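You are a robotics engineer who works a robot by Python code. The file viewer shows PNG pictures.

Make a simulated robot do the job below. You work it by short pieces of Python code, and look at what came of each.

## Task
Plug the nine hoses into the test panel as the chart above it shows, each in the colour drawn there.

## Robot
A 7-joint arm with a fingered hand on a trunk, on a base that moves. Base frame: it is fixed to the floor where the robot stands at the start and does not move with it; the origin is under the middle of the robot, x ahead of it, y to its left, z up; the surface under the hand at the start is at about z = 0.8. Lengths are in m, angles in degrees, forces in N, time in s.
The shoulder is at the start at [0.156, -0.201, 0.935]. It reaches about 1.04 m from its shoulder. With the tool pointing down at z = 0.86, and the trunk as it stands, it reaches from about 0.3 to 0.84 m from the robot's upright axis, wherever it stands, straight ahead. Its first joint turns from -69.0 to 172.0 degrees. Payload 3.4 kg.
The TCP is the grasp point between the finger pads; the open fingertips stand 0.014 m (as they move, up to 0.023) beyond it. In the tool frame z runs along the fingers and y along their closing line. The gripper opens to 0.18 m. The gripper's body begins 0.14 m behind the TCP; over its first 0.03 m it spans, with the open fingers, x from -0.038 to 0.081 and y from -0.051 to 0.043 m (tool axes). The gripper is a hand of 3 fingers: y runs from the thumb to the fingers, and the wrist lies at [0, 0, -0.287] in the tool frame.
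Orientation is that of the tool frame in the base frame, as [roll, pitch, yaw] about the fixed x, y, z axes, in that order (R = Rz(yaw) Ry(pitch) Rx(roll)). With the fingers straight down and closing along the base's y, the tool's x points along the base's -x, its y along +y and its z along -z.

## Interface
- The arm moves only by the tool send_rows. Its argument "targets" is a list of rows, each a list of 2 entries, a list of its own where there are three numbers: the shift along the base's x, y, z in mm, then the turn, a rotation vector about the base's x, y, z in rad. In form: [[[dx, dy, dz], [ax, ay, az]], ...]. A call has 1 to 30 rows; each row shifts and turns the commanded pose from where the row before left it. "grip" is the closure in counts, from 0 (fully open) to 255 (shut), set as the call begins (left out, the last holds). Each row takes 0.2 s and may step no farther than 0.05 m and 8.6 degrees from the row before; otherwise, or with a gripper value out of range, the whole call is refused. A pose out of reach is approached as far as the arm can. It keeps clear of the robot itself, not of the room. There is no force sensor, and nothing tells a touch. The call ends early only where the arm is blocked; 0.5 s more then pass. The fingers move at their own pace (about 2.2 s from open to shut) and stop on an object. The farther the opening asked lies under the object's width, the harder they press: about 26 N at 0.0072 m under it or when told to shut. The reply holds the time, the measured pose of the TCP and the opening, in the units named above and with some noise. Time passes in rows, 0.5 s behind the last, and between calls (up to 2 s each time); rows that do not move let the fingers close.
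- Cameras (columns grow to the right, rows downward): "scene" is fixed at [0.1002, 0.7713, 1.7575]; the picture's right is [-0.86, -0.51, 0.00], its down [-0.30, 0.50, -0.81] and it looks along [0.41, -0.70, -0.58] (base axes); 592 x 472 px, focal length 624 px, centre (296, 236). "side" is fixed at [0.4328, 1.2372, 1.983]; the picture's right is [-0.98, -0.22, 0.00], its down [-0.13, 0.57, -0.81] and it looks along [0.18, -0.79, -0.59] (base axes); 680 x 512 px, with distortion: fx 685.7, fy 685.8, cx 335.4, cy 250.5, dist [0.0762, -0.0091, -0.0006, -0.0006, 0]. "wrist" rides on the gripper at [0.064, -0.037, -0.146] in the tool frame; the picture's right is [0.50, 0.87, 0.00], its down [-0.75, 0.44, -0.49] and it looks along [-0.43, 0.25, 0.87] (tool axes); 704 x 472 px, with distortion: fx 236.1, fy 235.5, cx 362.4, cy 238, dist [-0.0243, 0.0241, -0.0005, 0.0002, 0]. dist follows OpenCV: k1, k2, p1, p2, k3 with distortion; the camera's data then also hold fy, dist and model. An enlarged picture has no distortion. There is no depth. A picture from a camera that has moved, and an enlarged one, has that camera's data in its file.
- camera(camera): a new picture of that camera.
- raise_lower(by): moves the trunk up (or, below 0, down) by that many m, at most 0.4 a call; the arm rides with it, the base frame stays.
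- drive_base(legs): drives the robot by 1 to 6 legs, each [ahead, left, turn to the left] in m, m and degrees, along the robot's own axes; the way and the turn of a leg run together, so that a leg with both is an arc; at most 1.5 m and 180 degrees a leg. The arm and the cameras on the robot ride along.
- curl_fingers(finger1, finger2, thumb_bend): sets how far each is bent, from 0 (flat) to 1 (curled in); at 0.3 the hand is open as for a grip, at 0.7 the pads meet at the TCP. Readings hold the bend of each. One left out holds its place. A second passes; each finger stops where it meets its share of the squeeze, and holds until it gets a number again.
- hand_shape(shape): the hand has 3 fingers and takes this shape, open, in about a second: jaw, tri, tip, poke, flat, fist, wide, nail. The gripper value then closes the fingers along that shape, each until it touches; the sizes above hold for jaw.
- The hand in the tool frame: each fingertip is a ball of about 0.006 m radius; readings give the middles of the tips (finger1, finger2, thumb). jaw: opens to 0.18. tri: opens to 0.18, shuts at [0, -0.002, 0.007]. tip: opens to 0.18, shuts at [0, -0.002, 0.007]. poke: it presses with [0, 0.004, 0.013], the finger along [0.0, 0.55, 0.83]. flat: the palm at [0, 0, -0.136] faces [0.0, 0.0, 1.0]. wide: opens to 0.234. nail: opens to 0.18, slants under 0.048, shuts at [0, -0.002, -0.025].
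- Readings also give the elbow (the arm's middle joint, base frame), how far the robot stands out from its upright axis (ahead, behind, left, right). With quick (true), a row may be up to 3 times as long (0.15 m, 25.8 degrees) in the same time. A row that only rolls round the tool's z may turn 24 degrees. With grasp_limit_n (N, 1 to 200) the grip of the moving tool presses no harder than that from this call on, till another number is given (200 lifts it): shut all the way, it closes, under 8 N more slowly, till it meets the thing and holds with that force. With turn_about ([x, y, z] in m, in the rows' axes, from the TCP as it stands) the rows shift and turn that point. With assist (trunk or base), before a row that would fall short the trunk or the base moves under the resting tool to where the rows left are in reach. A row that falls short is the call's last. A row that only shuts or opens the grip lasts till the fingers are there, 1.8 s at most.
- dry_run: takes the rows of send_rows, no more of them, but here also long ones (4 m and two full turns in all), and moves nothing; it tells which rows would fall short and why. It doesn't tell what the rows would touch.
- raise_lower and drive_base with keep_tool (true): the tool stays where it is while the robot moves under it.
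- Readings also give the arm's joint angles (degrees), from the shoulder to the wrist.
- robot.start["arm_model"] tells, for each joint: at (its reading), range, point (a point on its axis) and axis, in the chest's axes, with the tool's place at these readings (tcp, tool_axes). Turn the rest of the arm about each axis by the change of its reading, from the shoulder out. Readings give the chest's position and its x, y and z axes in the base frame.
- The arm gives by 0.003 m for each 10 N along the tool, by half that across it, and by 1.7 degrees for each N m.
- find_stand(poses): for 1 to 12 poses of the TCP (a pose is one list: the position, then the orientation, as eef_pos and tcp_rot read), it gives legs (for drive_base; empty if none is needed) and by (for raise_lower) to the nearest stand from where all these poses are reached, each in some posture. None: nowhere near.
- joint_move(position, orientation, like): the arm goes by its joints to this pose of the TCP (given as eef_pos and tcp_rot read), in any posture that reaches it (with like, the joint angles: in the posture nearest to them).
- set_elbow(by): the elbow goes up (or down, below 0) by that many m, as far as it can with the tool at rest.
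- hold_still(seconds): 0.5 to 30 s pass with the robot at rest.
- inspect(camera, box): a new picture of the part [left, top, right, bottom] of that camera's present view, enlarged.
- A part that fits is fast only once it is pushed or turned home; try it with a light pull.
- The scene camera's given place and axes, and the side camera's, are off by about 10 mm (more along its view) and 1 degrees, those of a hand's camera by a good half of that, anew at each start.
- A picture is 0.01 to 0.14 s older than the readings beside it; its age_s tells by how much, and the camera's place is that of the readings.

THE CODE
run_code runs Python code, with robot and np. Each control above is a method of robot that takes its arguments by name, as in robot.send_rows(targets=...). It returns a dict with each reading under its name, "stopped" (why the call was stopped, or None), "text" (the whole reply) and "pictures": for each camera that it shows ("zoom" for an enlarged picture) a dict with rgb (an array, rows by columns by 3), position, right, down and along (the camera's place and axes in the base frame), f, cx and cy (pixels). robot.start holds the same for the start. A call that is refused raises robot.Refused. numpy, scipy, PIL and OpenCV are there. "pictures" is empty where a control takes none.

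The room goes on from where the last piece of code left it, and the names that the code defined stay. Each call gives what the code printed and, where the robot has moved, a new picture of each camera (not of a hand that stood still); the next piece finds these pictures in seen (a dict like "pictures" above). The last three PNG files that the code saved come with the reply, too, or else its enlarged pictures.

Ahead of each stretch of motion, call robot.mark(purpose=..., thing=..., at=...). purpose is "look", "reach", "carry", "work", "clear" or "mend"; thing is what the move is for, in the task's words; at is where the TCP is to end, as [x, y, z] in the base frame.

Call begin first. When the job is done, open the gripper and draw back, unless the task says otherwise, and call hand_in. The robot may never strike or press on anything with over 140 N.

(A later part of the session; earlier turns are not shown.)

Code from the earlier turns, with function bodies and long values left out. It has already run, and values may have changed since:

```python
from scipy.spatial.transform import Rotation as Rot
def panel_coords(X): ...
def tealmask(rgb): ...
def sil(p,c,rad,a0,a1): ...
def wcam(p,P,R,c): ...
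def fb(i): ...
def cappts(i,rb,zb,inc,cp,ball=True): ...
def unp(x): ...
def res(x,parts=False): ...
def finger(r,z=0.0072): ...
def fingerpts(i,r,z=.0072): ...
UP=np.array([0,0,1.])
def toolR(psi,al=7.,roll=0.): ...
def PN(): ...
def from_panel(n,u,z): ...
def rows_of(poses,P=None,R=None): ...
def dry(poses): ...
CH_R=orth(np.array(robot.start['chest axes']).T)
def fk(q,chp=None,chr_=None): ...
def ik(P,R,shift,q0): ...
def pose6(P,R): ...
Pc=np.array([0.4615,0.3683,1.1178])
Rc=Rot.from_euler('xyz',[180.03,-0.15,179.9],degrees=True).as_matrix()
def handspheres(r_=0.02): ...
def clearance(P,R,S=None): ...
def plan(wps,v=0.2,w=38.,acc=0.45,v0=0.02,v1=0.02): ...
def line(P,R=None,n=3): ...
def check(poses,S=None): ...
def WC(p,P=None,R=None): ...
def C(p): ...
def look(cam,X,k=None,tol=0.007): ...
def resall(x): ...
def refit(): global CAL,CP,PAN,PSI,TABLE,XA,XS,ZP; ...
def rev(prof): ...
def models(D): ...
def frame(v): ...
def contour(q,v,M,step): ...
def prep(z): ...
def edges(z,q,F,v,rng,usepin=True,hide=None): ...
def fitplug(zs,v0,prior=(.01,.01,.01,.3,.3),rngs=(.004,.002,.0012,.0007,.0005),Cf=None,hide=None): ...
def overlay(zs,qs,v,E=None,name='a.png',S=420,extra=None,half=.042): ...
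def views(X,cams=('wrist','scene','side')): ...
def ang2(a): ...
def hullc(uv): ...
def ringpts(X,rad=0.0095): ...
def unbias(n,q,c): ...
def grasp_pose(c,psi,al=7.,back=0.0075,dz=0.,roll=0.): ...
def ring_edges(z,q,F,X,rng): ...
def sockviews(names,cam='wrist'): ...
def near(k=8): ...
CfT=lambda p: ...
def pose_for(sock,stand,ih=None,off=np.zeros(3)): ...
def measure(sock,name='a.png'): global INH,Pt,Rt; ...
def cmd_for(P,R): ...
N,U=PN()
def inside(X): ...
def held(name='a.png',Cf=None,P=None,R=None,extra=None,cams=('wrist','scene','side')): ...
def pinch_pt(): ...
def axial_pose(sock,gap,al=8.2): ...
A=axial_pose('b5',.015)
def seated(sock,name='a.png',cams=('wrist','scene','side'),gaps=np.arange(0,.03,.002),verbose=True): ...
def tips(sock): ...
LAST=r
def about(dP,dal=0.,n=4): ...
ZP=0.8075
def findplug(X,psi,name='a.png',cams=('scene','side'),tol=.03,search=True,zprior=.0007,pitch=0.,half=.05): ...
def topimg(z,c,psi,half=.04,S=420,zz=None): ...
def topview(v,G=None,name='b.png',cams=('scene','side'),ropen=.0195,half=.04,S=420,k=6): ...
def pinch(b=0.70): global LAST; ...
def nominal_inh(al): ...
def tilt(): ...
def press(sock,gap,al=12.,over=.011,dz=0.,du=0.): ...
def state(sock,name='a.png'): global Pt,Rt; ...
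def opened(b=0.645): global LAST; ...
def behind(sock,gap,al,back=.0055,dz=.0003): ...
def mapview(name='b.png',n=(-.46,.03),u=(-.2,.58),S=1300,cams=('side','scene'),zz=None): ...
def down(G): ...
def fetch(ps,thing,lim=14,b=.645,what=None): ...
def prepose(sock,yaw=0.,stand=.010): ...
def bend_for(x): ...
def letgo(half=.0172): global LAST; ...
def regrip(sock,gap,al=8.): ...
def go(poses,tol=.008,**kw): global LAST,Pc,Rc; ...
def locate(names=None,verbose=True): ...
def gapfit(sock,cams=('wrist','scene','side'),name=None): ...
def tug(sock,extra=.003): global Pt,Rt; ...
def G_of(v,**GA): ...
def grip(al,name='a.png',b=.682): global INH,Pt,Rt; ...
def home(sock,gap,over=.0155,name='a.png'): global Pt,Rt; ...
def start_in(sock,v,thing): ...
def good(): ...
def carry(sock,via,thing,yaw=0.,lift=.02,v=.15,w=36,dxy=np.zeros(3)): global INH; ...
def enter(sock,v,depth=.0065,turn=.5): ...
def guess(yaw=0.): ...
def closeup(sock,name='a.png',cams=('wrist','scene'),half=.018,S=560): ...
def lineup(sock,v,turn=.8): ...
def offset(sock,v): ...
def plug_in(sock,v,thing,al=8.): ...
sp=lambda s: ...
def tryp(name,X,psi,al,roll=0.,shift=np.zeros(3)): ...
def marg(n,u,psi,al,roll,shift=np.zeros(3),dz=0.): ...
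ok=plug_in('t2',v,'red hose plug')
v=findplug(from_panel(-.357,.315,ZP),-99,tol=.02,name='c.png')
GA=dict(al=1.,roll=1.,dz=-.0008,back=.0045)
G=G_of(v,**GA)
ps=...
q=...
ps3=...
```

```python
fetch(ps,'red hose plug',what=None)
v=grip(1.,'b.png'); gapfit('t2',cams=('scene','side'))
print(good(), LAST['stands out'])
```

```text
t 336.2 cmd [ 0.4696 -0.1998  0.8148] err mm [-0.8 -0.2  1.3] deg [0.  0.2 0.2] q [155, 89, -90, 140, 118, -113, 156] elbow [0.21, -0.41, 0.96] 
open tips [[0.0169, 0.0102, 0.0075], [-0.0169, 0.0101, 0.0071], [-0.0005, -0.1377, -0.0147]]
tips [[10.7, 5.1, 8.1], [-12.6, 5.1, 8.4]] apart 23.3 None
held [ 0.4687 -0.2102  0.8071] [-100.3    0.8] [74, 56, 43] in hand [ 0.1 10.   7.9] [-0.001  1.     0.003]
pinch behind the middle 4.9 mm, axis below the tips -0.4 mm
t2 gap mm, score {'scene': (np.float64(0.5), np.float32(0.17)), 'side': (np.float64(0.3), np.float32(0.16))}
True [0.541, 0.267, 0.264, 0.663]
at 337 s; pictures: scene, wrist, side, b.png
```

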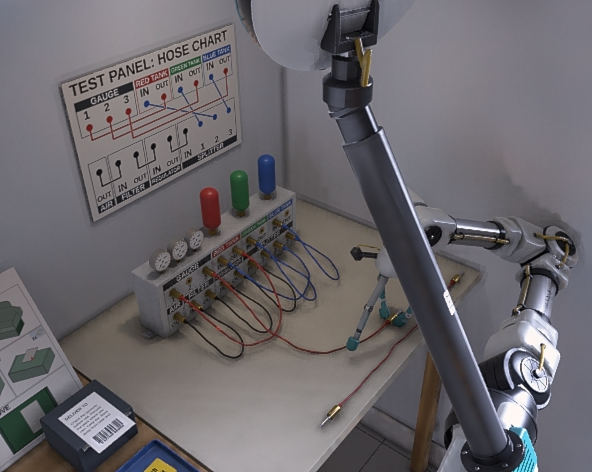

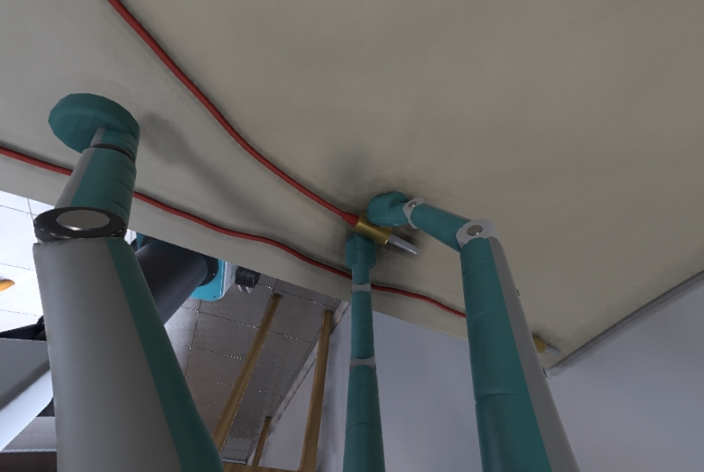

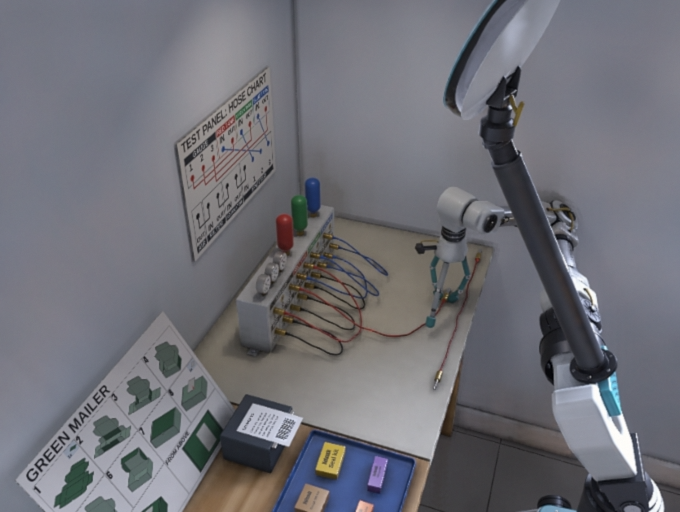

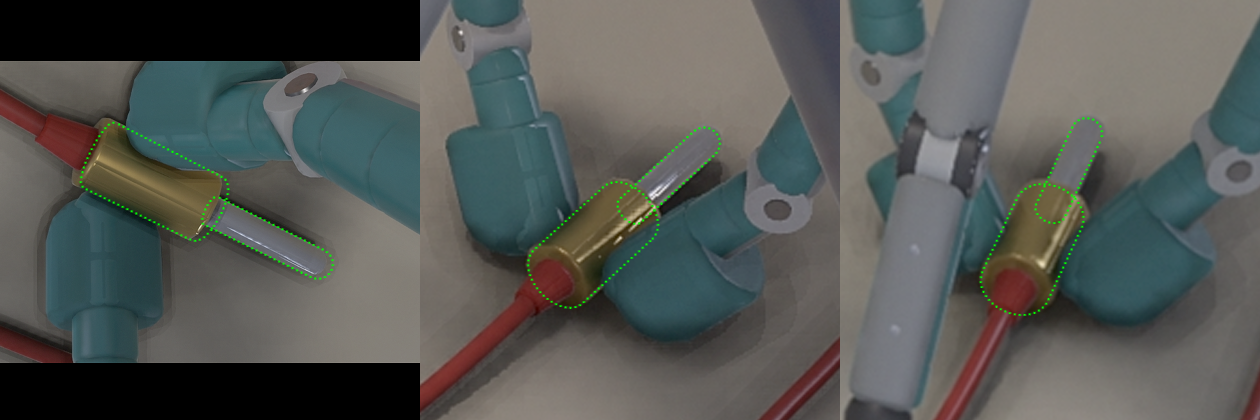

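```python
for via in ([(from_panel(-.285,.375,.853),toolR(-78,1,1)),(from_panel(-.19,.44,.905),toolR(-48,3,2)),(from_panel(-.125,.42,.927),toolR(-22,3,1))],
            [(from_panel(-.275,.36,.86),toolR(-78,1,1)),(from_panel(-.18,.42,.91),toolR(-44,3,2)),(from_panel(-.12,.41,.925),toolR(-20,3,1))]):
    ps=plan([(Pc+UP*.012,Rc)]+via+[(from_panel(-.075,.384,.917),toolR(-4,0)),(from_panel(-.066,.384,.917),toolR(-4,0))],v=.15,w=36,acc=.25)
    print(check(ps))
    q=np.array(LAST['joint angles'])
    for p in ps[::3]+[ps[-1]]:
        r=ik(p[0],p[1],np.zeros(3),q); q=r[0]; print(np.round(panel_coords(p[0]),3),np.round(r[0]),round(float(r[1]),3),round(float(r[2]),1),np.round(r[3],2))
```

```text
rows 19 min clearance panel 0.0323 (row 18) table 0.0036
every row is in reach
True
[-0.357  0.299 -0.018] [ 145.   89.  -81.  139.  118. -113.  155.] 0.01 1.6 [ 0.21 -0.41  0.96]
[-0.318  0.342  0.003] [ 170.   87. -108.  129.  114. -115.  132.] 1.081 0.0 [ 0.21 -0.41  0.97]
[-0.258  0.399  0.025] [ 168.   83. -108.  113.  107. -115.  103.] 0.065 0.0 [ 0.23 -0.4   0.99]
[-0.196  0.44   0.06 ] [ 162.   75. -104.   96.  103. -114.   72.] 0.012 0.6 [ 0.27 -0.39  1.02]
[-0.144  0.428  0.083] [ 162.   66. -108.   84.  104. -111.   48.] 0.007 3.8 [ 0.32 -0.36  1.06]
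[-0.096  0.394  0.078] [ 159.   55. -113.   73.  108. -107.   26.] 0.004 8.0 [ 0.36 -0.32  1.09]
[-0.066  0.384  0.075] [ 158.   48. -118.   63.  111. -105.   15.] 0.003 10.1 [ 0.4  -0.29  1.1 ]
[-0.066  0.384  0.075] [ 158.   48. -118.   63.  111. -105.   15.] 0.003 10.1 [ 0.4  -0.29  1.1 ]
rows 18 min clearance panel 0.0323 (row 17) table 0.0041
every row is in reach
True
[-0.357  0.299 -0.018] [ 145.   89.  -81.  139.  118. -113.  155.] 0.01 1.6 [ 0.21 -0.41  0.96]
[-0.309  0.336  0.009] [ 160.   85.  -98.  127.  114. -115.  132.] 0.031 0.0 [ 0.22 -0.4   0.97]
[-0.242  0.386  0.036] [ 160.   80. -101.  111.  107. -115.  101.] 0.014 0.0 [ 0.25 -0.4   1.  ]
[-0.183  0.42   0.067] [ 162.   73. -105.   95.  104. -113.   69.] 0.01 1.8 [ 0.29 -0.38  1.03]
[-0.13   0.412  0.083] [ 161.   63. -108.   82.  105. -110.   43.] 0.006 5.2 [ 0.33 -0.35  1.06]
[-0.084  0.386  0.076] [ 159.   53. -115.   70.  110. -106.   21.] 0.003 8.9 [ 0.38 -0.31  1.09]
[-0.066  0.384  0.075] [ 158.   48. -118.   63.  111. -105.   15.] 0.003 10.1 [ 0.4  -0.29  1.1 ]
at 337 s; pictures: scene, wrist, side
```

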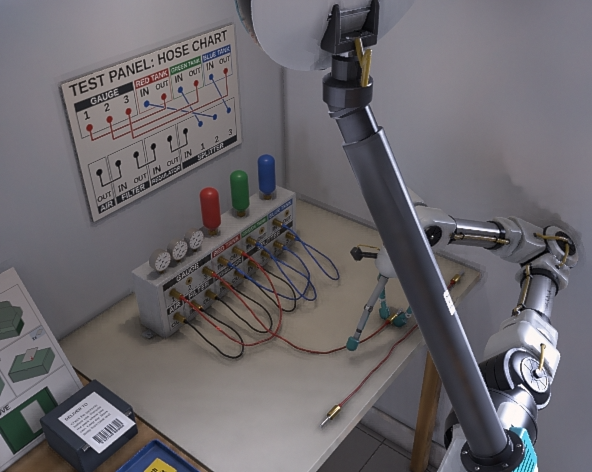

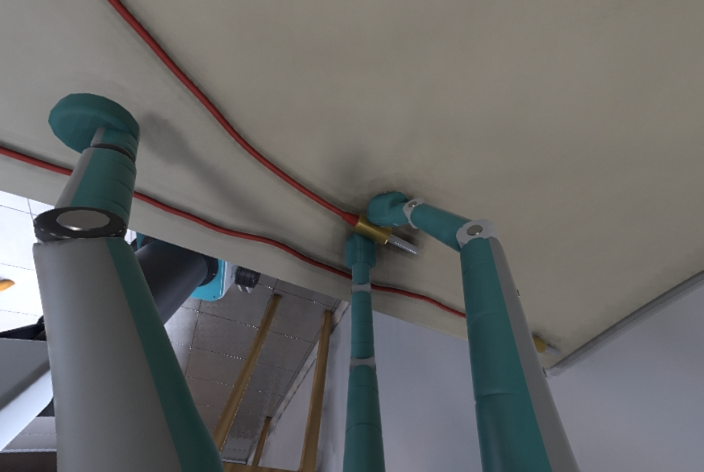

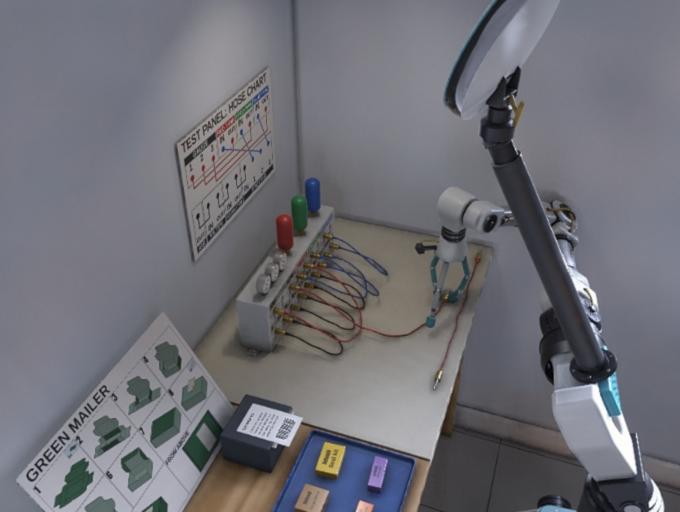

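```python
v=carry('t8',[(from_panel(-.275,.352,.86),toolR(-77,2,3)),(from_panel(-.185,.422,.912),toolR(-44,5,3)),(from_panel(-.125,.414,.927),toolR(-20,4,1))],'red hose plug',yaw=-2.5,lift=.012)
print(offset('t8',v))
```

```text
rows 19 min clearance panel 0.0296 (row 18) table 0.0027
every row is in reach
t 341.5 cmd [ 0.7508 -0.3188  0.9175] err mm [-1.2 -0.3  1.3] deg [-0.2 -0.2  0.1] q [148, 49, -97, 62, 100, -115, 18] elbow [0.42, -0.29, 1.07] 
[[0.0107, 0.0051, 0.0081], [-0.0125, 0.0061, 0.0097]]
hand off by [ 1.3 -1.5  0.9] [-0.2  0.1  0.2] 2 rings, res mm 0.04
held [ 0.7608 -0.3211  0.9088] [-3.6  1.3] [96, 23, 34] in hand [-0.2  9.1  9.2] [ 0.006  0.998 -0.061]
tip in/right/up mm [-11.5  -0.9   2.1] yaw,pitch [3.  1.3]
(np.float64(0.0015617817945564442), np.float64(3.31227642651435))
at 341 s; pictures: scene, wrist, side, a.png
```

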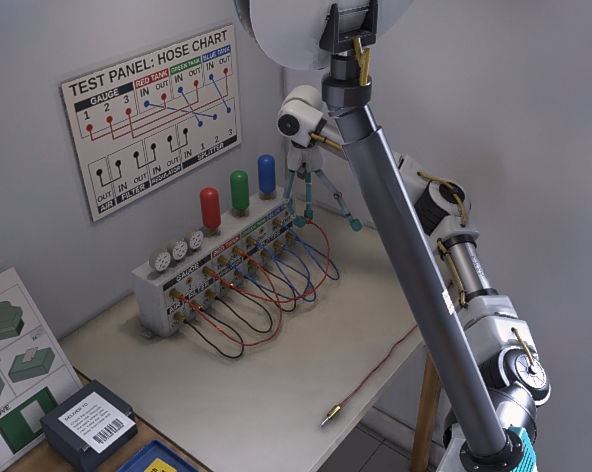

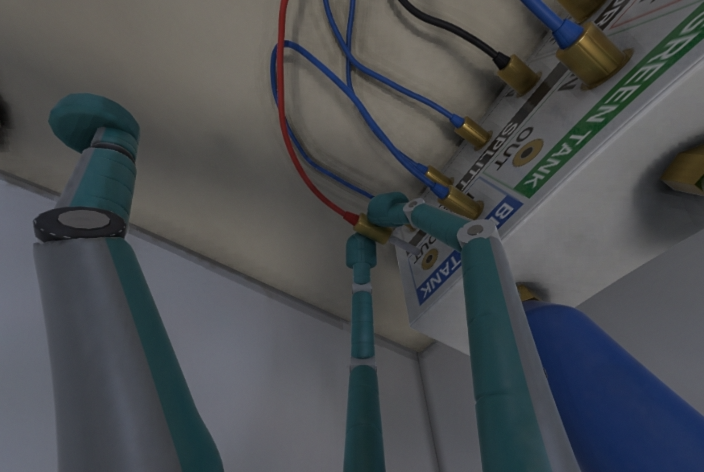

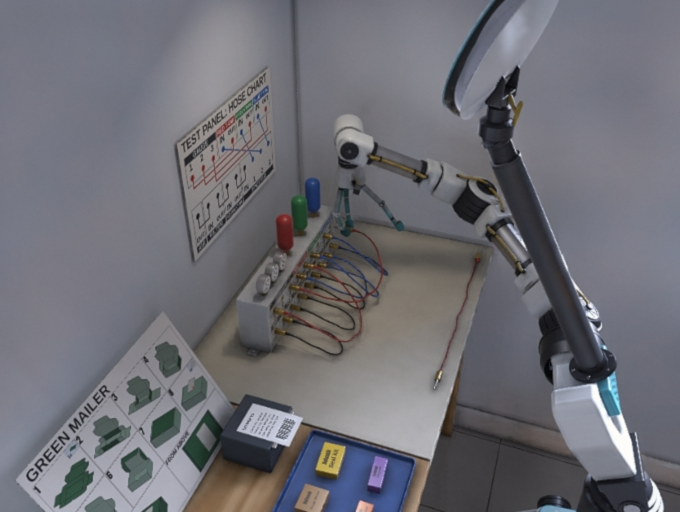

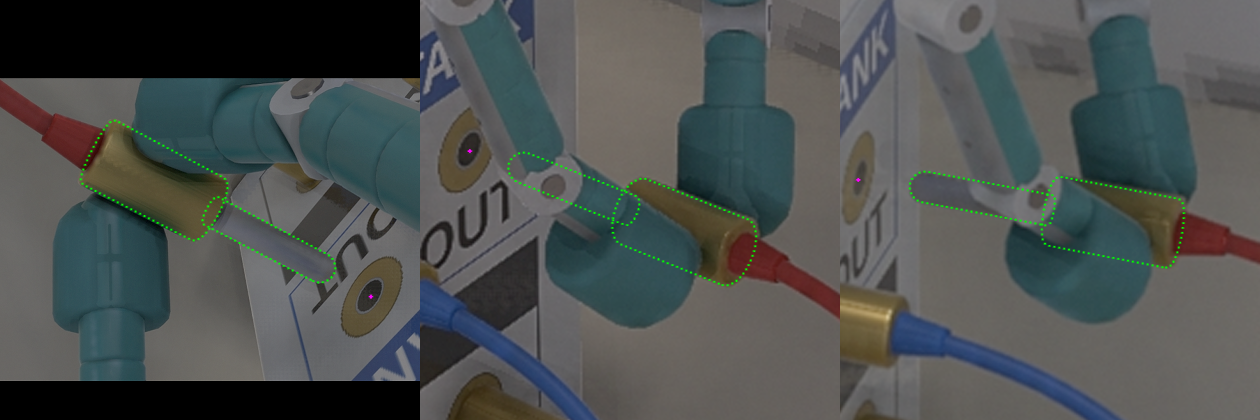

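```python
if check([(Pc+N*.008,Rc),(Pc+N*.016,toolR(-5.7,-3.)),(Pc+N*.025,toolR(-5.7,-3.))]):
    ok=plug_in('t8',v,'red hose plug'); print(ok)
    v=findplug(np.array([0.455,0.084,ZP]),83,tol=.015,name='c.png')
```

```text
rows 3 min clearance panel 0.0056 (row 2) table 0.0973
every row is in reach
clearance at entry 0.0124
t 343.3 cmd [ 0.7727 -0.3198  0.9169] err mm [ 0.5 -1.3  2.3] deg [-0.1  0.2  0.2] q [146, 44, -97, 53, 98, -114, 15] elbow [0.44, -0.27, 1.07] 
hand off by [ 1.1 -1.6  0.4] [-0.07  0.13  0.26] 2 rings, res mm 0.05
t8 gap mm 20.2 (coarse 20) axis at the face right/up [-0.4  1.2] yaw,pitch [-0.1 -0.8] [68, 14, 17]
tips from the socket [[-36.2, -10.7, 1.3], [-35.5, 12.7, 1.0]]
t 345.4 cmd [ 0.7571 -0.3191  0.9143] err mm [ 0.6 -1.7  2.4] deg [-0.2 -0.1 -0.1] q [148, 58, -96, 77, 98, -106, 26] elbow [0.37, -0.33, 1.05] 
tips [[5.0, 0.7, 6.6], [-7.0, 2.3, 6.9]] apart 12.1 None
hand off by [ 1.2 -1.2  1.5] [-0.09  0.06  0.05] 2 rings, res mm 0.04
tips from the socket [[-54.6, -4.1, 1.6], [-53.0, 7.9, 1.6]]
t 348.6 cmd [ 0.7927 -0.3223  0.9137] err mm [-7.7 -0.6  4.3] deg [-0.1  0.6 -0. ] q [146, 52, -96, 66, 96, -106, 21] elbow [0.41, -0.3, 1.06] 
[[0.0064, -0.0042, 0.0061], [-0.0063, -0.003, 0.0065]]
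hand off by [-6.  -1.   4.1] [-0.12  0.67  0.01] 2 rings, res mm 0.04
t8 gap mm 0.0 (coarse 0) axis at the face right/up [-0.5  0.7] yaw,pitch [0.5 0.8] [20, 0, 2]
tips from the socket [[-31.1, -5.9, 3.4], [-29.8, 6.8, 3.2]]
tips from the socket [[-31.1, -5.9, 3.4], [-29.8, 6.8, 3.2]]
t 349.7 cmd [ 0.7774 -0.3205  0.9137] err mm [-0.8 -0.2  4.4] deg [-0.1  0.  -0.1] q [147, 54, -95, 70, 96, -106, 23] elbow [0.39, -0.32, 1.06] 
hand off by [-0.2 -1.1  4. ] [-0.18  0.08 -0.02] 2 rings, res mm 0.04
tips from the socket [[-31.1, -5.7, 2.4], [-30.8, 5.8, 4.1]]
eased 15.4 mm, tips moved -0.5 mm [[0.0057, 0.0052, 0.0084], [-0.0058, 0.0057, 0.0068]]
True
plug [0.4551 0.0843 0.8077] panel [-0.404  0.019] yaw,pitch [85.   1.9] [114, 77]
at 350 s; pictures: scene, wrist, side, b.png, a.png, c.png
```

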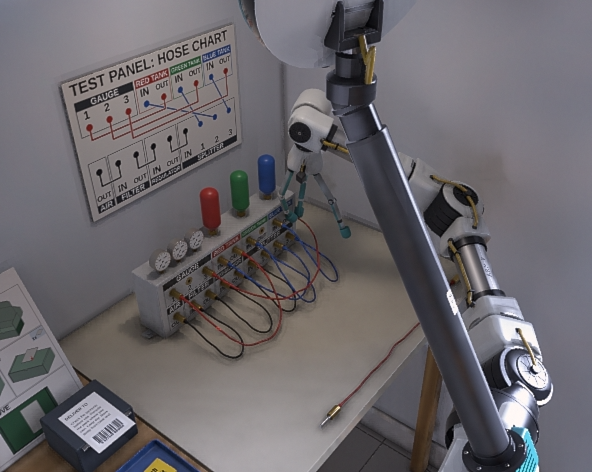

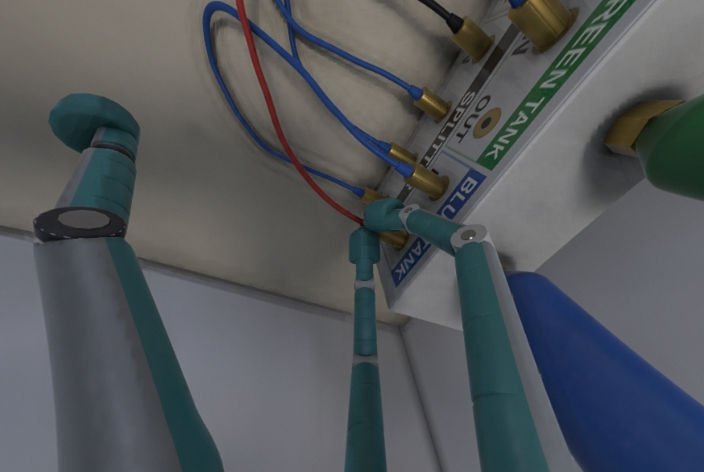

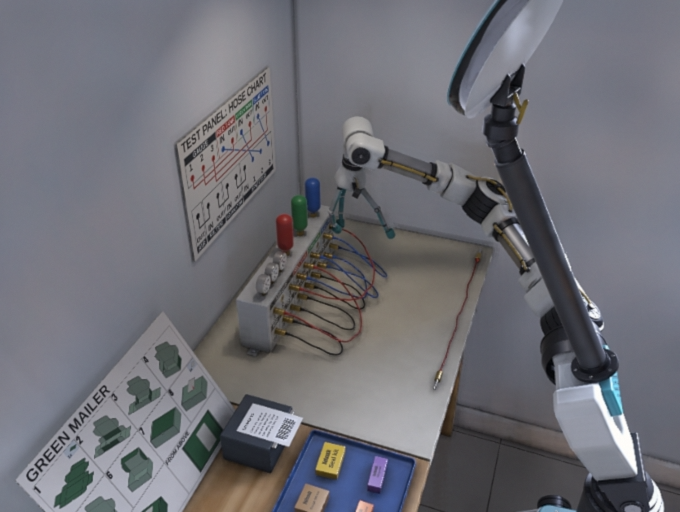

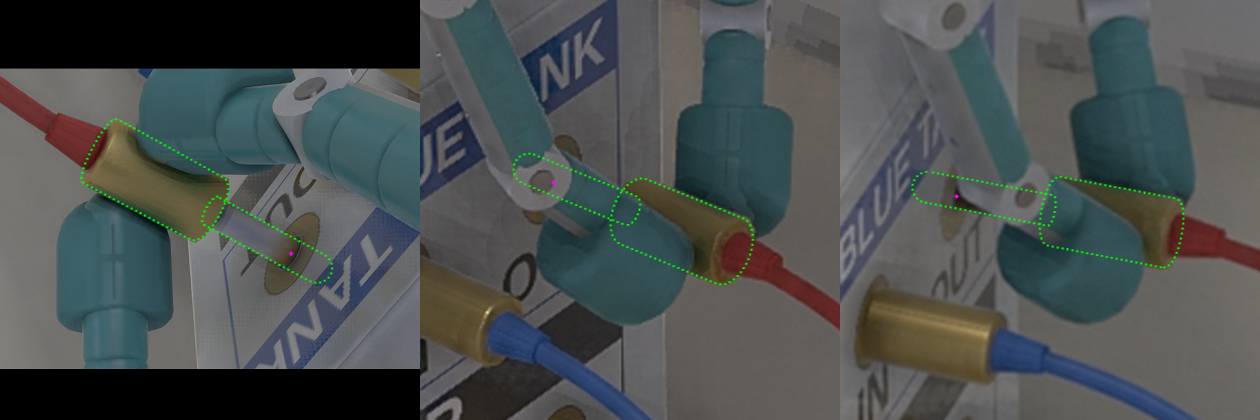

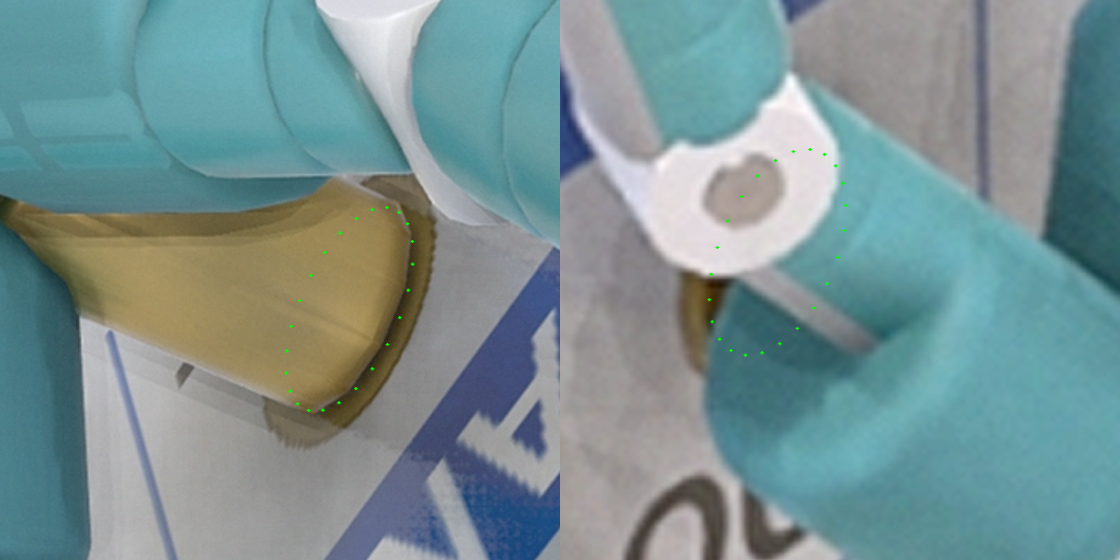

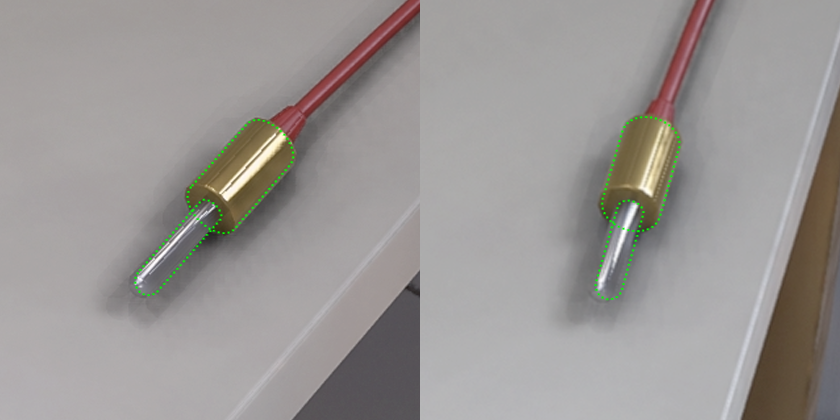

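```python
B0=np.array([*LAST['robot x, y, heading'][:2],0.]); print(B0, LAST['chest position'])
def Rz(d): return Rot.from_euler('z',d,degrees=True).as_matrix()
def ikb(P,R,leg,q0):
    Bn=B0+np.array([leg[0],leg[1],0]); Q=Rz(-leg[2])
    return ik(B0+Q@(P-Bn),Q@R,np.zeros(3),q0)
def Gat(n,u,psi,al,roll,dz=0.):
    X=from_panel(n,u,ZP); return G_of(np.array([X[0],X[1],ZP,np.radians(psi),0.]),al=al,roll=roll,dz=dz,back=.005)
qL=np.array([143,42,-82,138,120,-89,12.]); qR=np.array([155,80,-90,138,118,-110,156.]); q1=np.array([151,25,-103,70,116,-100,50.]); q6=np.array([149,44,-99,68,106,-108,28.])
for leg in ([-.045,0,0],[-.03,.0,-4],[0,.03,-8],[0.005,.035,-10],[-.005,.035,-10]):
    print(leg)
    for nm,(P,R),qq in (('L',Gat(-.404,.019,85,4,0),qL),('R',Gat(-.405,.32,-102,2,0,.015),qR),('R+',Gat(-.405,.36,-108,2,0,.015),qR),('R++',Gat(-.385,.35,-120,2,0,.015),qR),('t1',(sp('t1')-N*.047+UP*.009,toolR(-5,-1)),q1),('t6',(sp('t6')-N*.047+UP*.009,toolR(-5,-3)),q6)):
        r=ikb(P,R,leg,qq); E=B0+np.array([leg[0],leg[1],0])+Rz(leg[2])@(r[3]-B0)
        print('   ',nm,np.round(r[0]),round(float(r[1]),2),round(float(r[2]),1),np.round(E,3))
```

```text
[0.0226 0.1771 0.    ] [0.1605, 0.1741, 0.9435]
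[-0.045, 0, 0]
    L [145.  51. -84. 140. 122. -90.   6.] 0.01 3.9 [ 0.363 -0.303  1.061]
    R [ 155.   88.  -90.  138.  120. -115.  158.] 0.03 0.0 [ 0.167 -0.405  0.962]
    R+ [ 57. 112.  -5. 134. 121. -96. 146.] 0.01 9.7 [ 0.086 -0.379  1.075]
    R++ [ 170.   88. -109.  132.  115. -115.  169.] 3.41 0.0 [ 0.166 -0.406  0.963]
    t1 [ 150.   11. -119.   44.  128. -100.   33.] 0.0 14.8 [ 0.461 -0.066  1.128]
    t6 [ 150.   25. -126.   35.  124. -105.   10.] 0.01 9.7 [ 0.444 -0.161  1.111]
[-0.03, 0.0, -4]
    L [145.  46. -84. 140. 122. -88.   6.] 0.01 4.2 [ 0.367 -0.305  1.072]
    R [ 154.   83.  -90.  138.  121. -112.  158.] 0.01 3.1 [ 0.165 -0.414  0.979]
    R+ [ 156.   88.  -92.  136.  118. -115.  158.] 0.03 0.0 [ 0.143 -0.417  0.963]
    R++ [ 157.   84.  -96.  133.  116. -113.  170.] 0.02 2.2 [ 0.163 -0.415  0.977]
    t1 [ 150.    6. -117.   44.  129. -100.   33.] 0.0 15.1 [ 0.462 -0.071  1.129]
    t6 [ 150.   22. -125.   38.  126. -104.   12.] 0.0 10.8 [ 0.441 -0.173  1.117]
[0, 0.03, -8]
    L [146.  47. -83. 143. 125. -87.   4.] 0.01 1.4 [ 0.356 -0.302  1.077]
    R [ 154.   84.  -89.  139.  121. -112.  154.] 0.01 2.8 [ 0.151 -0.395  0.977]
    R+ [ 156.   88.  -93.  136.  117. -115.  153.] 0.03 0.0 [ 0.13  -0.396  0.962]
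    R++ [ 156.   84.  -95.  133.  116. -113.  166.] 0.01 2.1 [ 0.151 -0.395  0.976]
    t1 [ 151.    9. -113.   53.  127.  -99.   36.] 0.0 16.3 [ 0.465 -0.089  1.137]
    t6 [ 152.   23. -124.   44.  126. -103.   12.] 0.0 12.1 [ 0.438 -0.177  1.124]
[0.005, 0.035, -10]
    L [146.  45. -82. 142. 124. -87.   4.] 0.01 1.7 [ 0.351 -0.301  1.08 ]
    R [ 154.   82.  -91.  138.  120. -111.  153.] 0.01 4.2 [ 0.146 -0.393  0.985]
    R+ [ 153.   86.  -91.  135.  117. -114.  153.] 0.01 1.2 [ 0.126 -0.395  0.969]
    R++ [ 156.   82.  -96.  133.  116. -111.  165.] 0.01 3.6 [ 0.146 -0.393  0.985]
    t1 [ 151.    7. -113.   51.  127.  -99.   35.] 0.0 16.3 [ 0.464 -0.084  1.137]
    t6 [ 151.   20. -124.   42.  127. -103.   11.] 0.0 12.0 [ 0.44  -0.17   1.123]
[-0.005, 0.035, -10]
    L [146.  45. -83. 141. 124. -87.   3.] 0.01 3.2 [ 0.346 -0.299  1.078]
    R [ 154.   81.  -92.  137.  119. -110.  153.] 0.01 4.9 [ 0.143 -0.393  0.989]
    R+ [ 154.   84.  -93.  134.  116. -113.  152.] 0.01 2.1 [ 0.123 -0.394  0.974]
    R++ [ 156.   81.  -97.  131.  116. -111.  164.] 0.01 4.4 [ 0.144 -0.393  0.99 ]
    t1 [ 150.    4. -115.   46.  129.  -99.   32.] 0.0 15.5 [ 0.46  -0.066  1.132]
    t6 [ 149.   16. -125.   34.  127. -105.    8.] 0.01 10.3 [ 0.446 -0.149  1.113]
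at 350 s; pictures: none, as the robot has not moved
```

```python
VL=v.copy()
GA=dict(al=4.,roll=1.5,dz=-.0005,back=.0045); G=G_of(VL,**GA)
H=(from_panel(-.355,.05,.862),toolR(78,4,1.5))
ps=plan([(Pc-N*.014+UP*.022,Rc),(from_panel(-.16,.28,.93),toolR(24,6)),(from_panel(-.27,.14,.90),toolR(56,5)),H],w=42,v1=.01)
if check(ps):
    fetch(ps,'red hose plug',what=None)
    gapfit('t8',cams=('scene','side'))
    robot.mark(purpose='reach',thing='red hose plug',at=np.round(G[0],3).tolist())
    r=robot.drive_base(legs=[[0.0,0.033,-10]],keep_tool=True); print(r['text'])
    print(Pc, Rot.from_matrix(Rc).as_euler('xyz',degrees=True))
```

```text
rows 15 min clearance panel 0.0143 (row 0) table 0.0428
every row is in reach
t 354.5 cmd [0.5006 0.0476 0.862 ] err mm [ 0.6 -2.3  2.3] deg [-0.2 -0.3 -0.1] q [151, 53, -82, 135, 130, -95, 9] elbow [0.39, -0.31, 1.08] 
open tips [[0.018, 0.0099, 0.0068], [-0.0175, 0.011, 0.0065], [-0.0005, -0.1377, -0.0147]]
t8 gap mm, score {'scene': (np.float64(0.3), np.float32(0.16)), 'side': (np.float64(-0.5), np.float32(0.12))}
time_s: 356.5
eef_pos: [0.5014, 0.0474, 0.8649]
tcp_rot: [175.9, -1.4, 168.1]
gripper_width: 0.1356
shape: fingers
bend: [0.64, 0.64, 0.05]
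fingertips: [[0.018, 0.0099, 0.0068], [-0.0175, 0.011, 0.0065], [-0.0005, -0.1377, -0.0147]]
joint angles: [148.1, 44.3, -82.0, 130.4, 127.3, -93.1, 2.3]
elbow: [0.3455, -0.2986, 1.0936]
trunk travel left (down, up): [-0.051, 0.491]
robot x, y, heading: [0.027, 0.2122, -10.1]
stands out: [0.567, 0.286, 0.258, 0.523]
chest position: [0.1618, 0.1842, 0.9447]
chest axes: [[0.8734, -0.1517, -0.4627], [0.1728, 0.985, 0.0033], [0.4552, -0.0828, 0.8865]]
[0.50061334 0.04761681 0.862     ] [176.   -1.5 168. ]
at 356 s; pictures: scene, wrist, side, 1657_zoom.png, 1658_zoom.png
```

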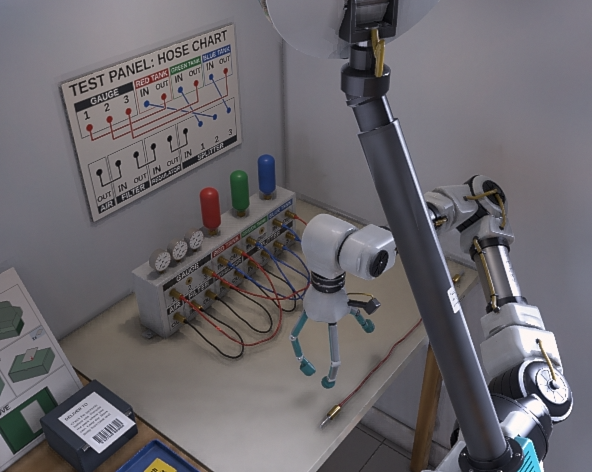

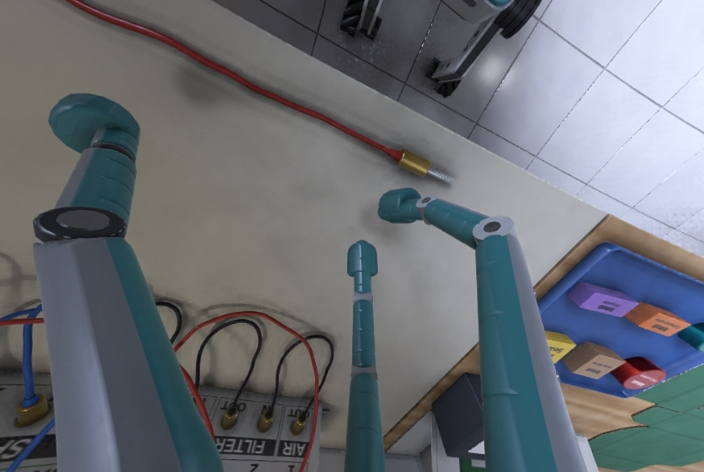

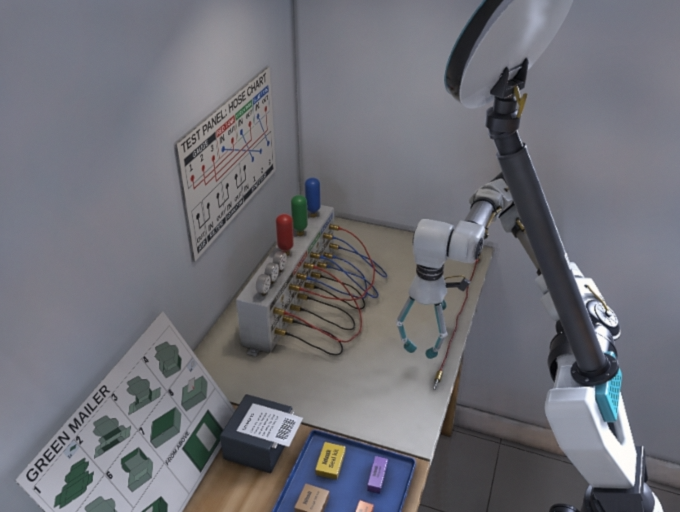

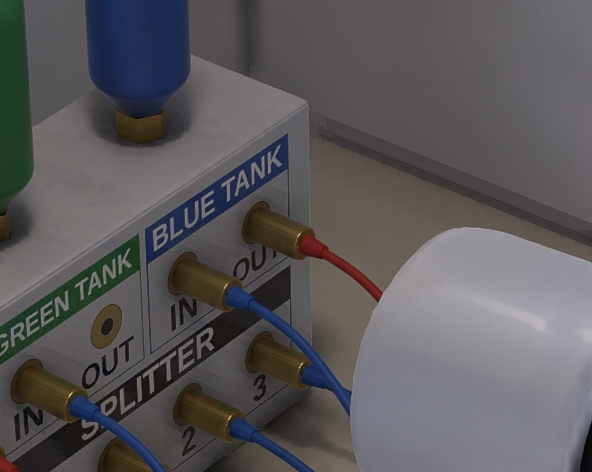

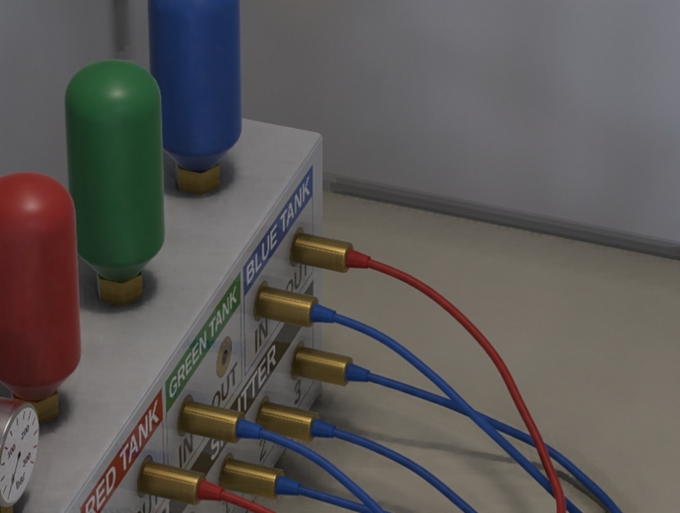

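```python
rs=[robot.camera(camera='wrist') for _ in range(10)]
E=np.array([x['eef_pos'] for x in rs]); A=np.array([x['tcp_rot'] for x in rs])
print(E.mean(0)-Pc, E.std(0), A.mean(0))
LAST=rs[-1]
CH_P=np.mean([x['chest position'] for x in rs],0); CH_R_old=CH_R.copy(); print(CH_R)
CH_R=np.mean([np.array(x['chest axes']) for x in rs],0).T; print(CH_R)
print(fk(np.array(LAST['joint angles']))[0], E.mean(0))
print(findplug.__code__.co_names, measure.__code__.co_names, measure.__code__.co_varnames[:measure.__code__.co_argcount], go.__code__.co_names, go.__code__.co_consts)
```

```text
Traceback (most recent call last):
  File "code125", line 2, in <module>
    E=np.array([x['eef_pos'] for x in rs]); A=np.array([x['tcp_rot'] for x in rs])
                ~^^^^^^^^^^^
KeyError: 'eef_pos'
at 356 s; pictures: none, as the robot has not moved
```

```python
print(rs[0].keys(), rs[0]['text'][:400])
pk=list(rs[0]['pictures'].keys()); print(pk, rs[0]['pictures'][pk[0]].keys())
Pw=np.array([x['pictures'][pk[0]]['position'] for x in rs]); print(Pw.mean(0),Pw.std(0))
print('expected', Pc+Rc@np.array([0.064,-0.037,-0.146]))
Al=np.array([x['pictures'][pk[0]]['along'] for x in rs]); print(Al.mean(0), Rc@np.array([-0.43,0.25,0.87]))
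d=robot.dry_run(targets=[[[0,0,0],[0,0,0]]]); print(d.keys(), d['text'])
print(r['eef_pos'], LAST['eef_pos'])
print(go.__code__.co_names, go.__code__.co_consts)
```

```text
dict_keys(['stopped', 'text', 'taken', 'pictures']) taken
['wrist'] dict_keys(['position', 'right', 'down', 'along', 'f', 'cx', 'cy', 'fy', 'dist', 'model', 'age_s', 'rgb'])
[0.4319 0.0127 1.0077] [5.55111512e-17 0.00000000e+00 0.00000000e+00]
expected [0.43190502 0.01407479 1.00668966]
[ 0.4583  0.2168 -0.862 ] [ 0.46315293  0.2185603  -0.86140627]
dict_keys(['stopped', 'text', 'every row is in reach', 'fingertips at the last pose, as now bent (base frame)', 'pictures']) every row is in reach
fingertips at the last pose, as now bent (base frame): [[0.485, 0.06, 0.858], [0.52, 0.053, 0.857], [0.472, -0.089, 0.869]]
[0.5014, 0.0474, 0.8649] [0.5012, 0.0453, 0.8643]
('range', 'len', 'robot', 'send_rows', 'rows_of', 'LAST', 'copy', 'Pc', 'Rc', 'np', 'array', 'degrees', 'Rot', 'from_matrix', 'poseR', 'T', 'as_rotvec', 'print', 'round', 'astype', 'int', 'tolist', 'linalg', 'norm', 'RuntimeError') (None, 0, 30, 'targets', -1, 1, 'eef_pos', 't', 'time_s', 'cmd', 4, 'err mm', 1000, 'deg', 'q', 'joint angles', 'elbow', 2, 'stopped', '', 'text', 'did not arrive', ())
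at 356 s; pictures: scene, wrist, side
```

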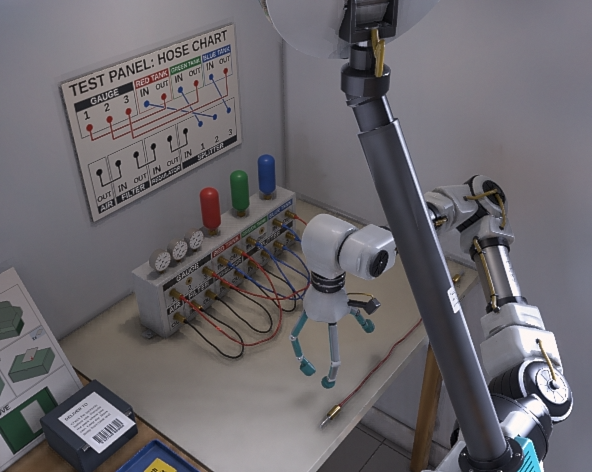

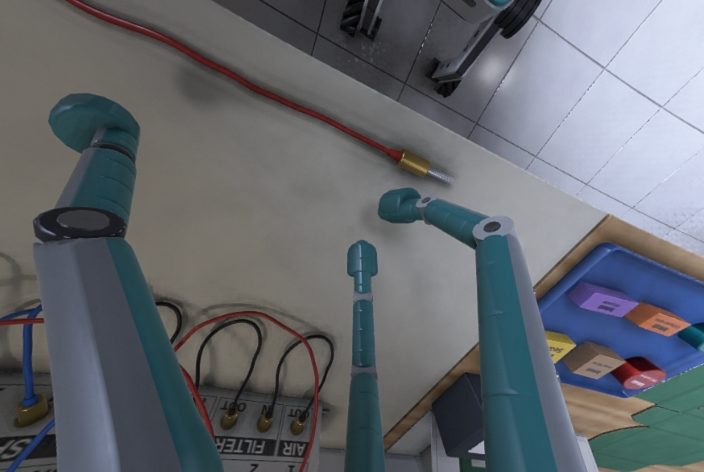

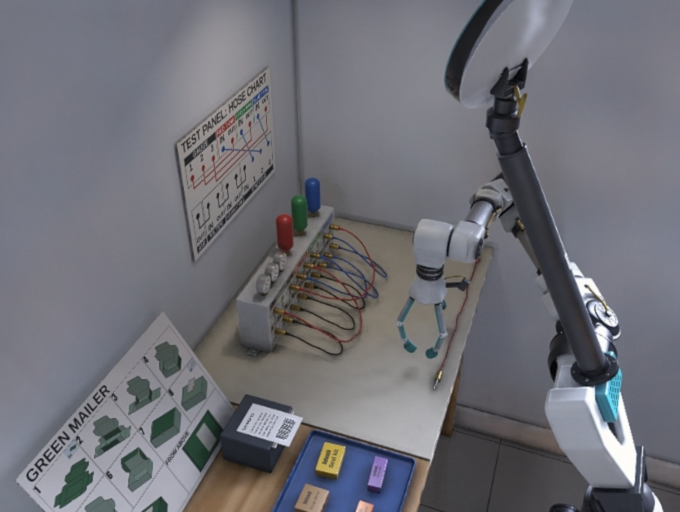

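```python
key='fingertips at the last pose, as now bent (base frame)'
acc=[]
for s in np.arange(0,1,.2):
    d=robot.dry_run(targets=[[[float(s)]*3,[0,0,0]]]); acc.append(np.array(d[key])-s/1000)
Tm=np.mean(acc,0); Te=Pc+np.array(r['fingertips'])@Rc.T
print(np.round((Tm-Te)*1000,2))
LAST=r
CH_P=np.array(r['chest position']); print(CH_R); CH_R=np.array(r['chest axes']).T; print(CH_R)
print(fk(np.array(LAST['joint angles']))[0], r['eef_pos'])
```

```text
[[-0.01 -1.12  1.82]
 [ 0.25 -2.39  1.37]
 [-0.66 -1.52  2.16]]
[[ 8.85163203e-01 -1.19142480e-05  4.65280672e-01]
 [ 4.82630055e-04  9.99999485e-01 -8.92562594e-04]
 [-4.65280421e-01  1.01462200e-03  8.85162753e-01]]
[[ 0.8734  0.1728  0.4552]
 [-0.1517  0.985  -0.0828]
 [-0.4627  0.0033  0.8865]]
[0.49619591 0.04881089 0.86787962] [0.5014, 0.0474, 0.8649]
at 356 s; pictures: scene, wrist, side
```

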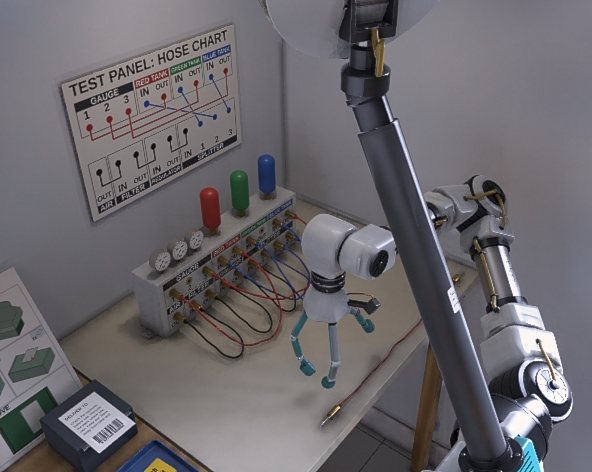

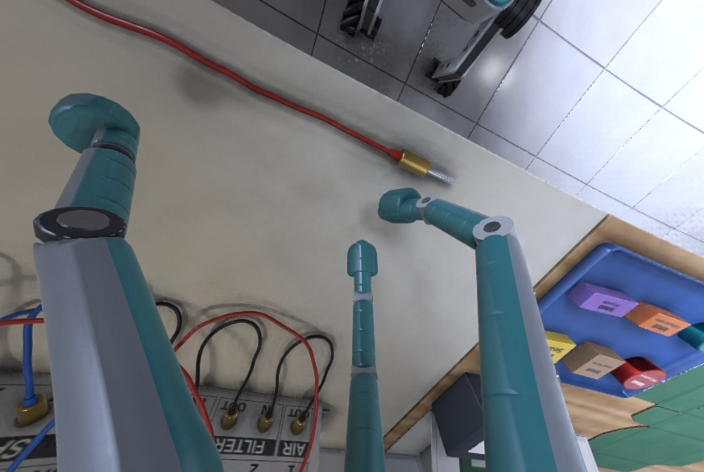

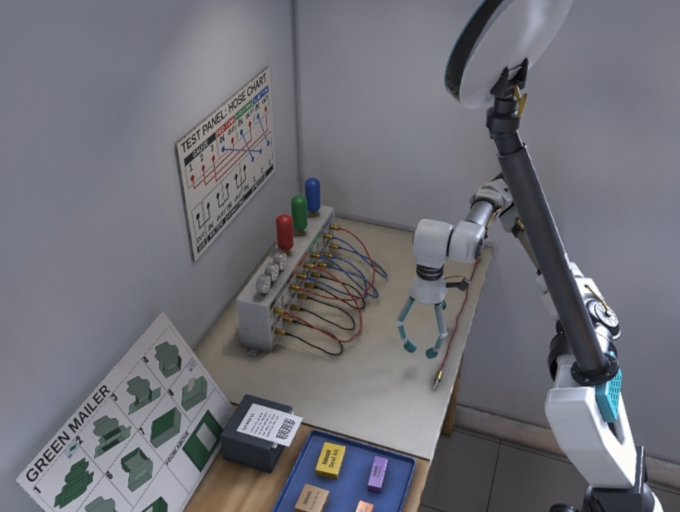

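```python
Pc=Pc+np.array([0,-.0008,.001])
ps=plan(down(G),w=42,v1=.008)
if check(ps):
    robot.mark(purpose='reach',thing='red hose plug',at=np.round(G[0],3).tolist())
    go(ps)
    e=np.array(LAST['eef_pos'])-Pc
    if abs(e[2]-.0005)<.0022 and np.linalg.norm(e[:2])<.004:
        v=grip(4.,'b.png'); print(good())
```

```text
rows 5 min clearance panel 0.3002 (row 0) table -0.0045
every row is in reach
t 358.7 cmd [0.4536 0.0723 0.8147] err mm [ 0.2 -0.1  1. ] deg [ 0.2 -0.1  0.1] q [146, 44, -82, 141, 125, -87, 4] elbow [0.36, -0.29, 1.08] 
tips [[11.1, 5.3, 8.5], [-10.9, 4.9, 8.4]] apart 22.0 None
held [0.4548 0.0817 0.807 ] [85.4  1.1] [87, 67, 52] in hand [0.1 9.2 8.4] [0.006 0.999 0.05 ]
pinch behind the middle 4.1 mm, axis below the tips -0.3 mm
True
at 360 s; pictures: scene, wrist, side, b.png
```

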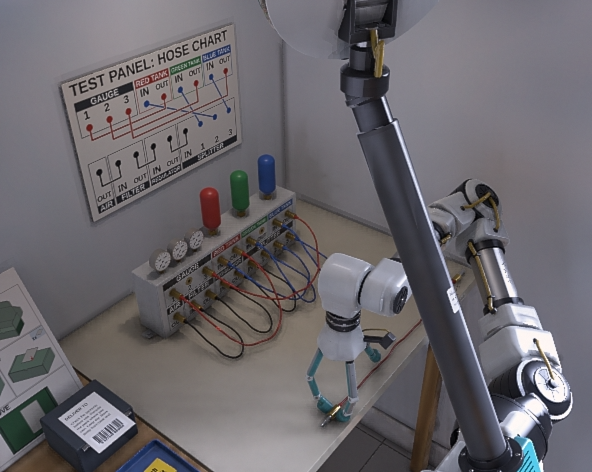

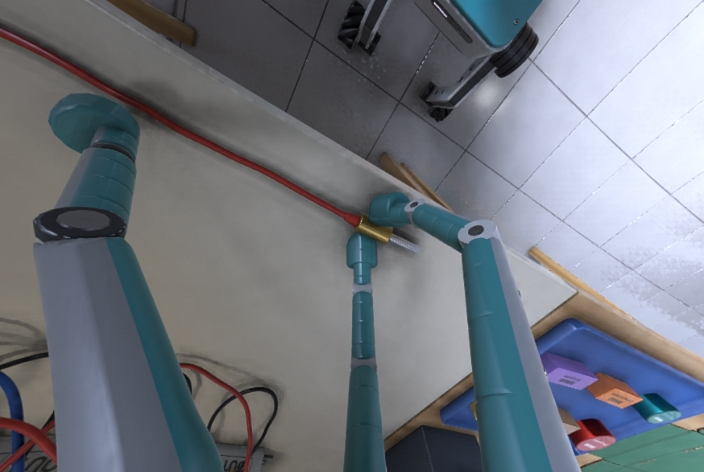

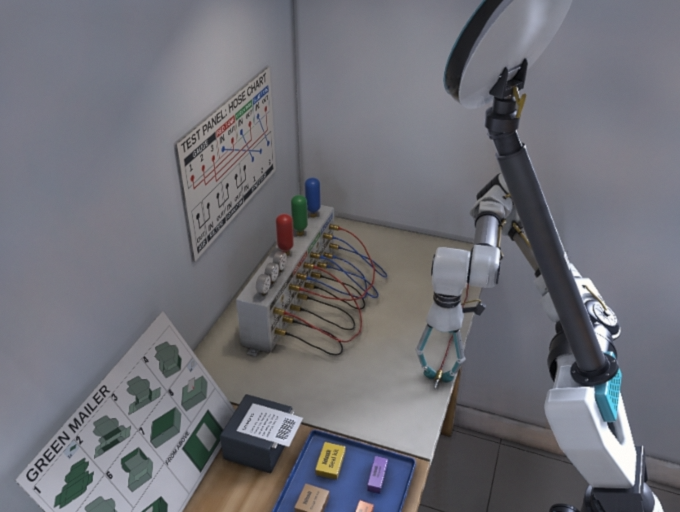

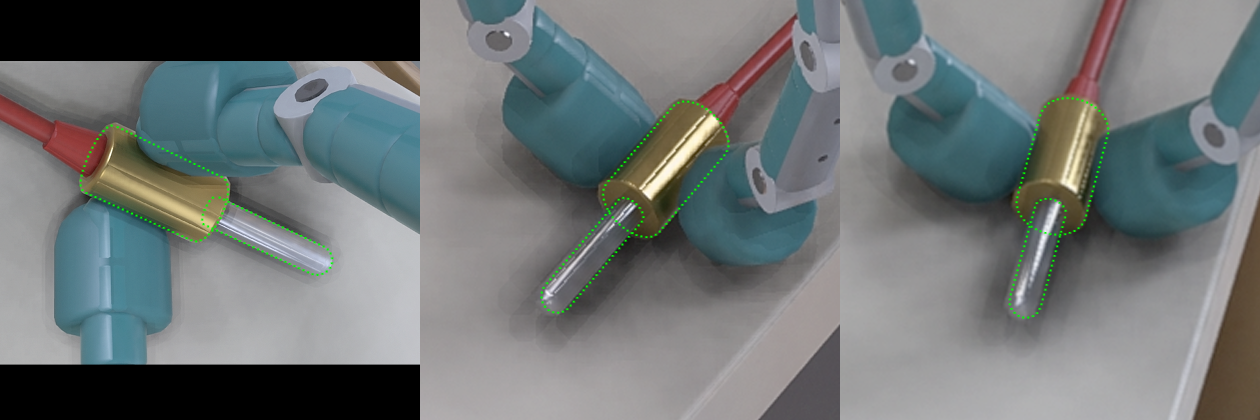

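```python
v=carry('t1',[(from_panel(-.32,-.10,.842),toolR(74,3)),(from_panel(-.215,-.166,.865),toolR(58,3)),(from_panel(-.15,-.025,.928),toolR(20,3))],'red hose plug',yaw=.5,lift=.014)
print(offset('t1',v))
```

```text
rows 24 min clearance panel 0.0315 (row 23) table 0.0036
every row is in reach
t 365.4 cmd [0.7904 0.0158 0.9175] err mm [ 0.3 -0.2  0.4] deg [-0.  -0.1  0.1] q [148, 14, -101, 64, 118, -100, 47] elbow [0.45, -0.13, 1.13] 
[[0.0106, 0.0056, 0.008], [-0.0115, 0.0066, 0.0084]]
hand off by [ 0.2 -0.2  0.5] [0.   0.03 0.01] 1 rings, res mm 0.03
held [0.8011 0.0139 0.9087] [-6.7  1.2] [87, 36, 34] in hand [-0.3 10.6  9.5] [ 0.009  1.    -0.011]
tip in/right/up mm [-10.4   0.4   1.8] yaw,pitch [0.  1.2]
(np.float64(0.00127440177552409), np.float64(1.1542042037242104))
at 365 s; pictures: scene, wrist, side, a.png
```

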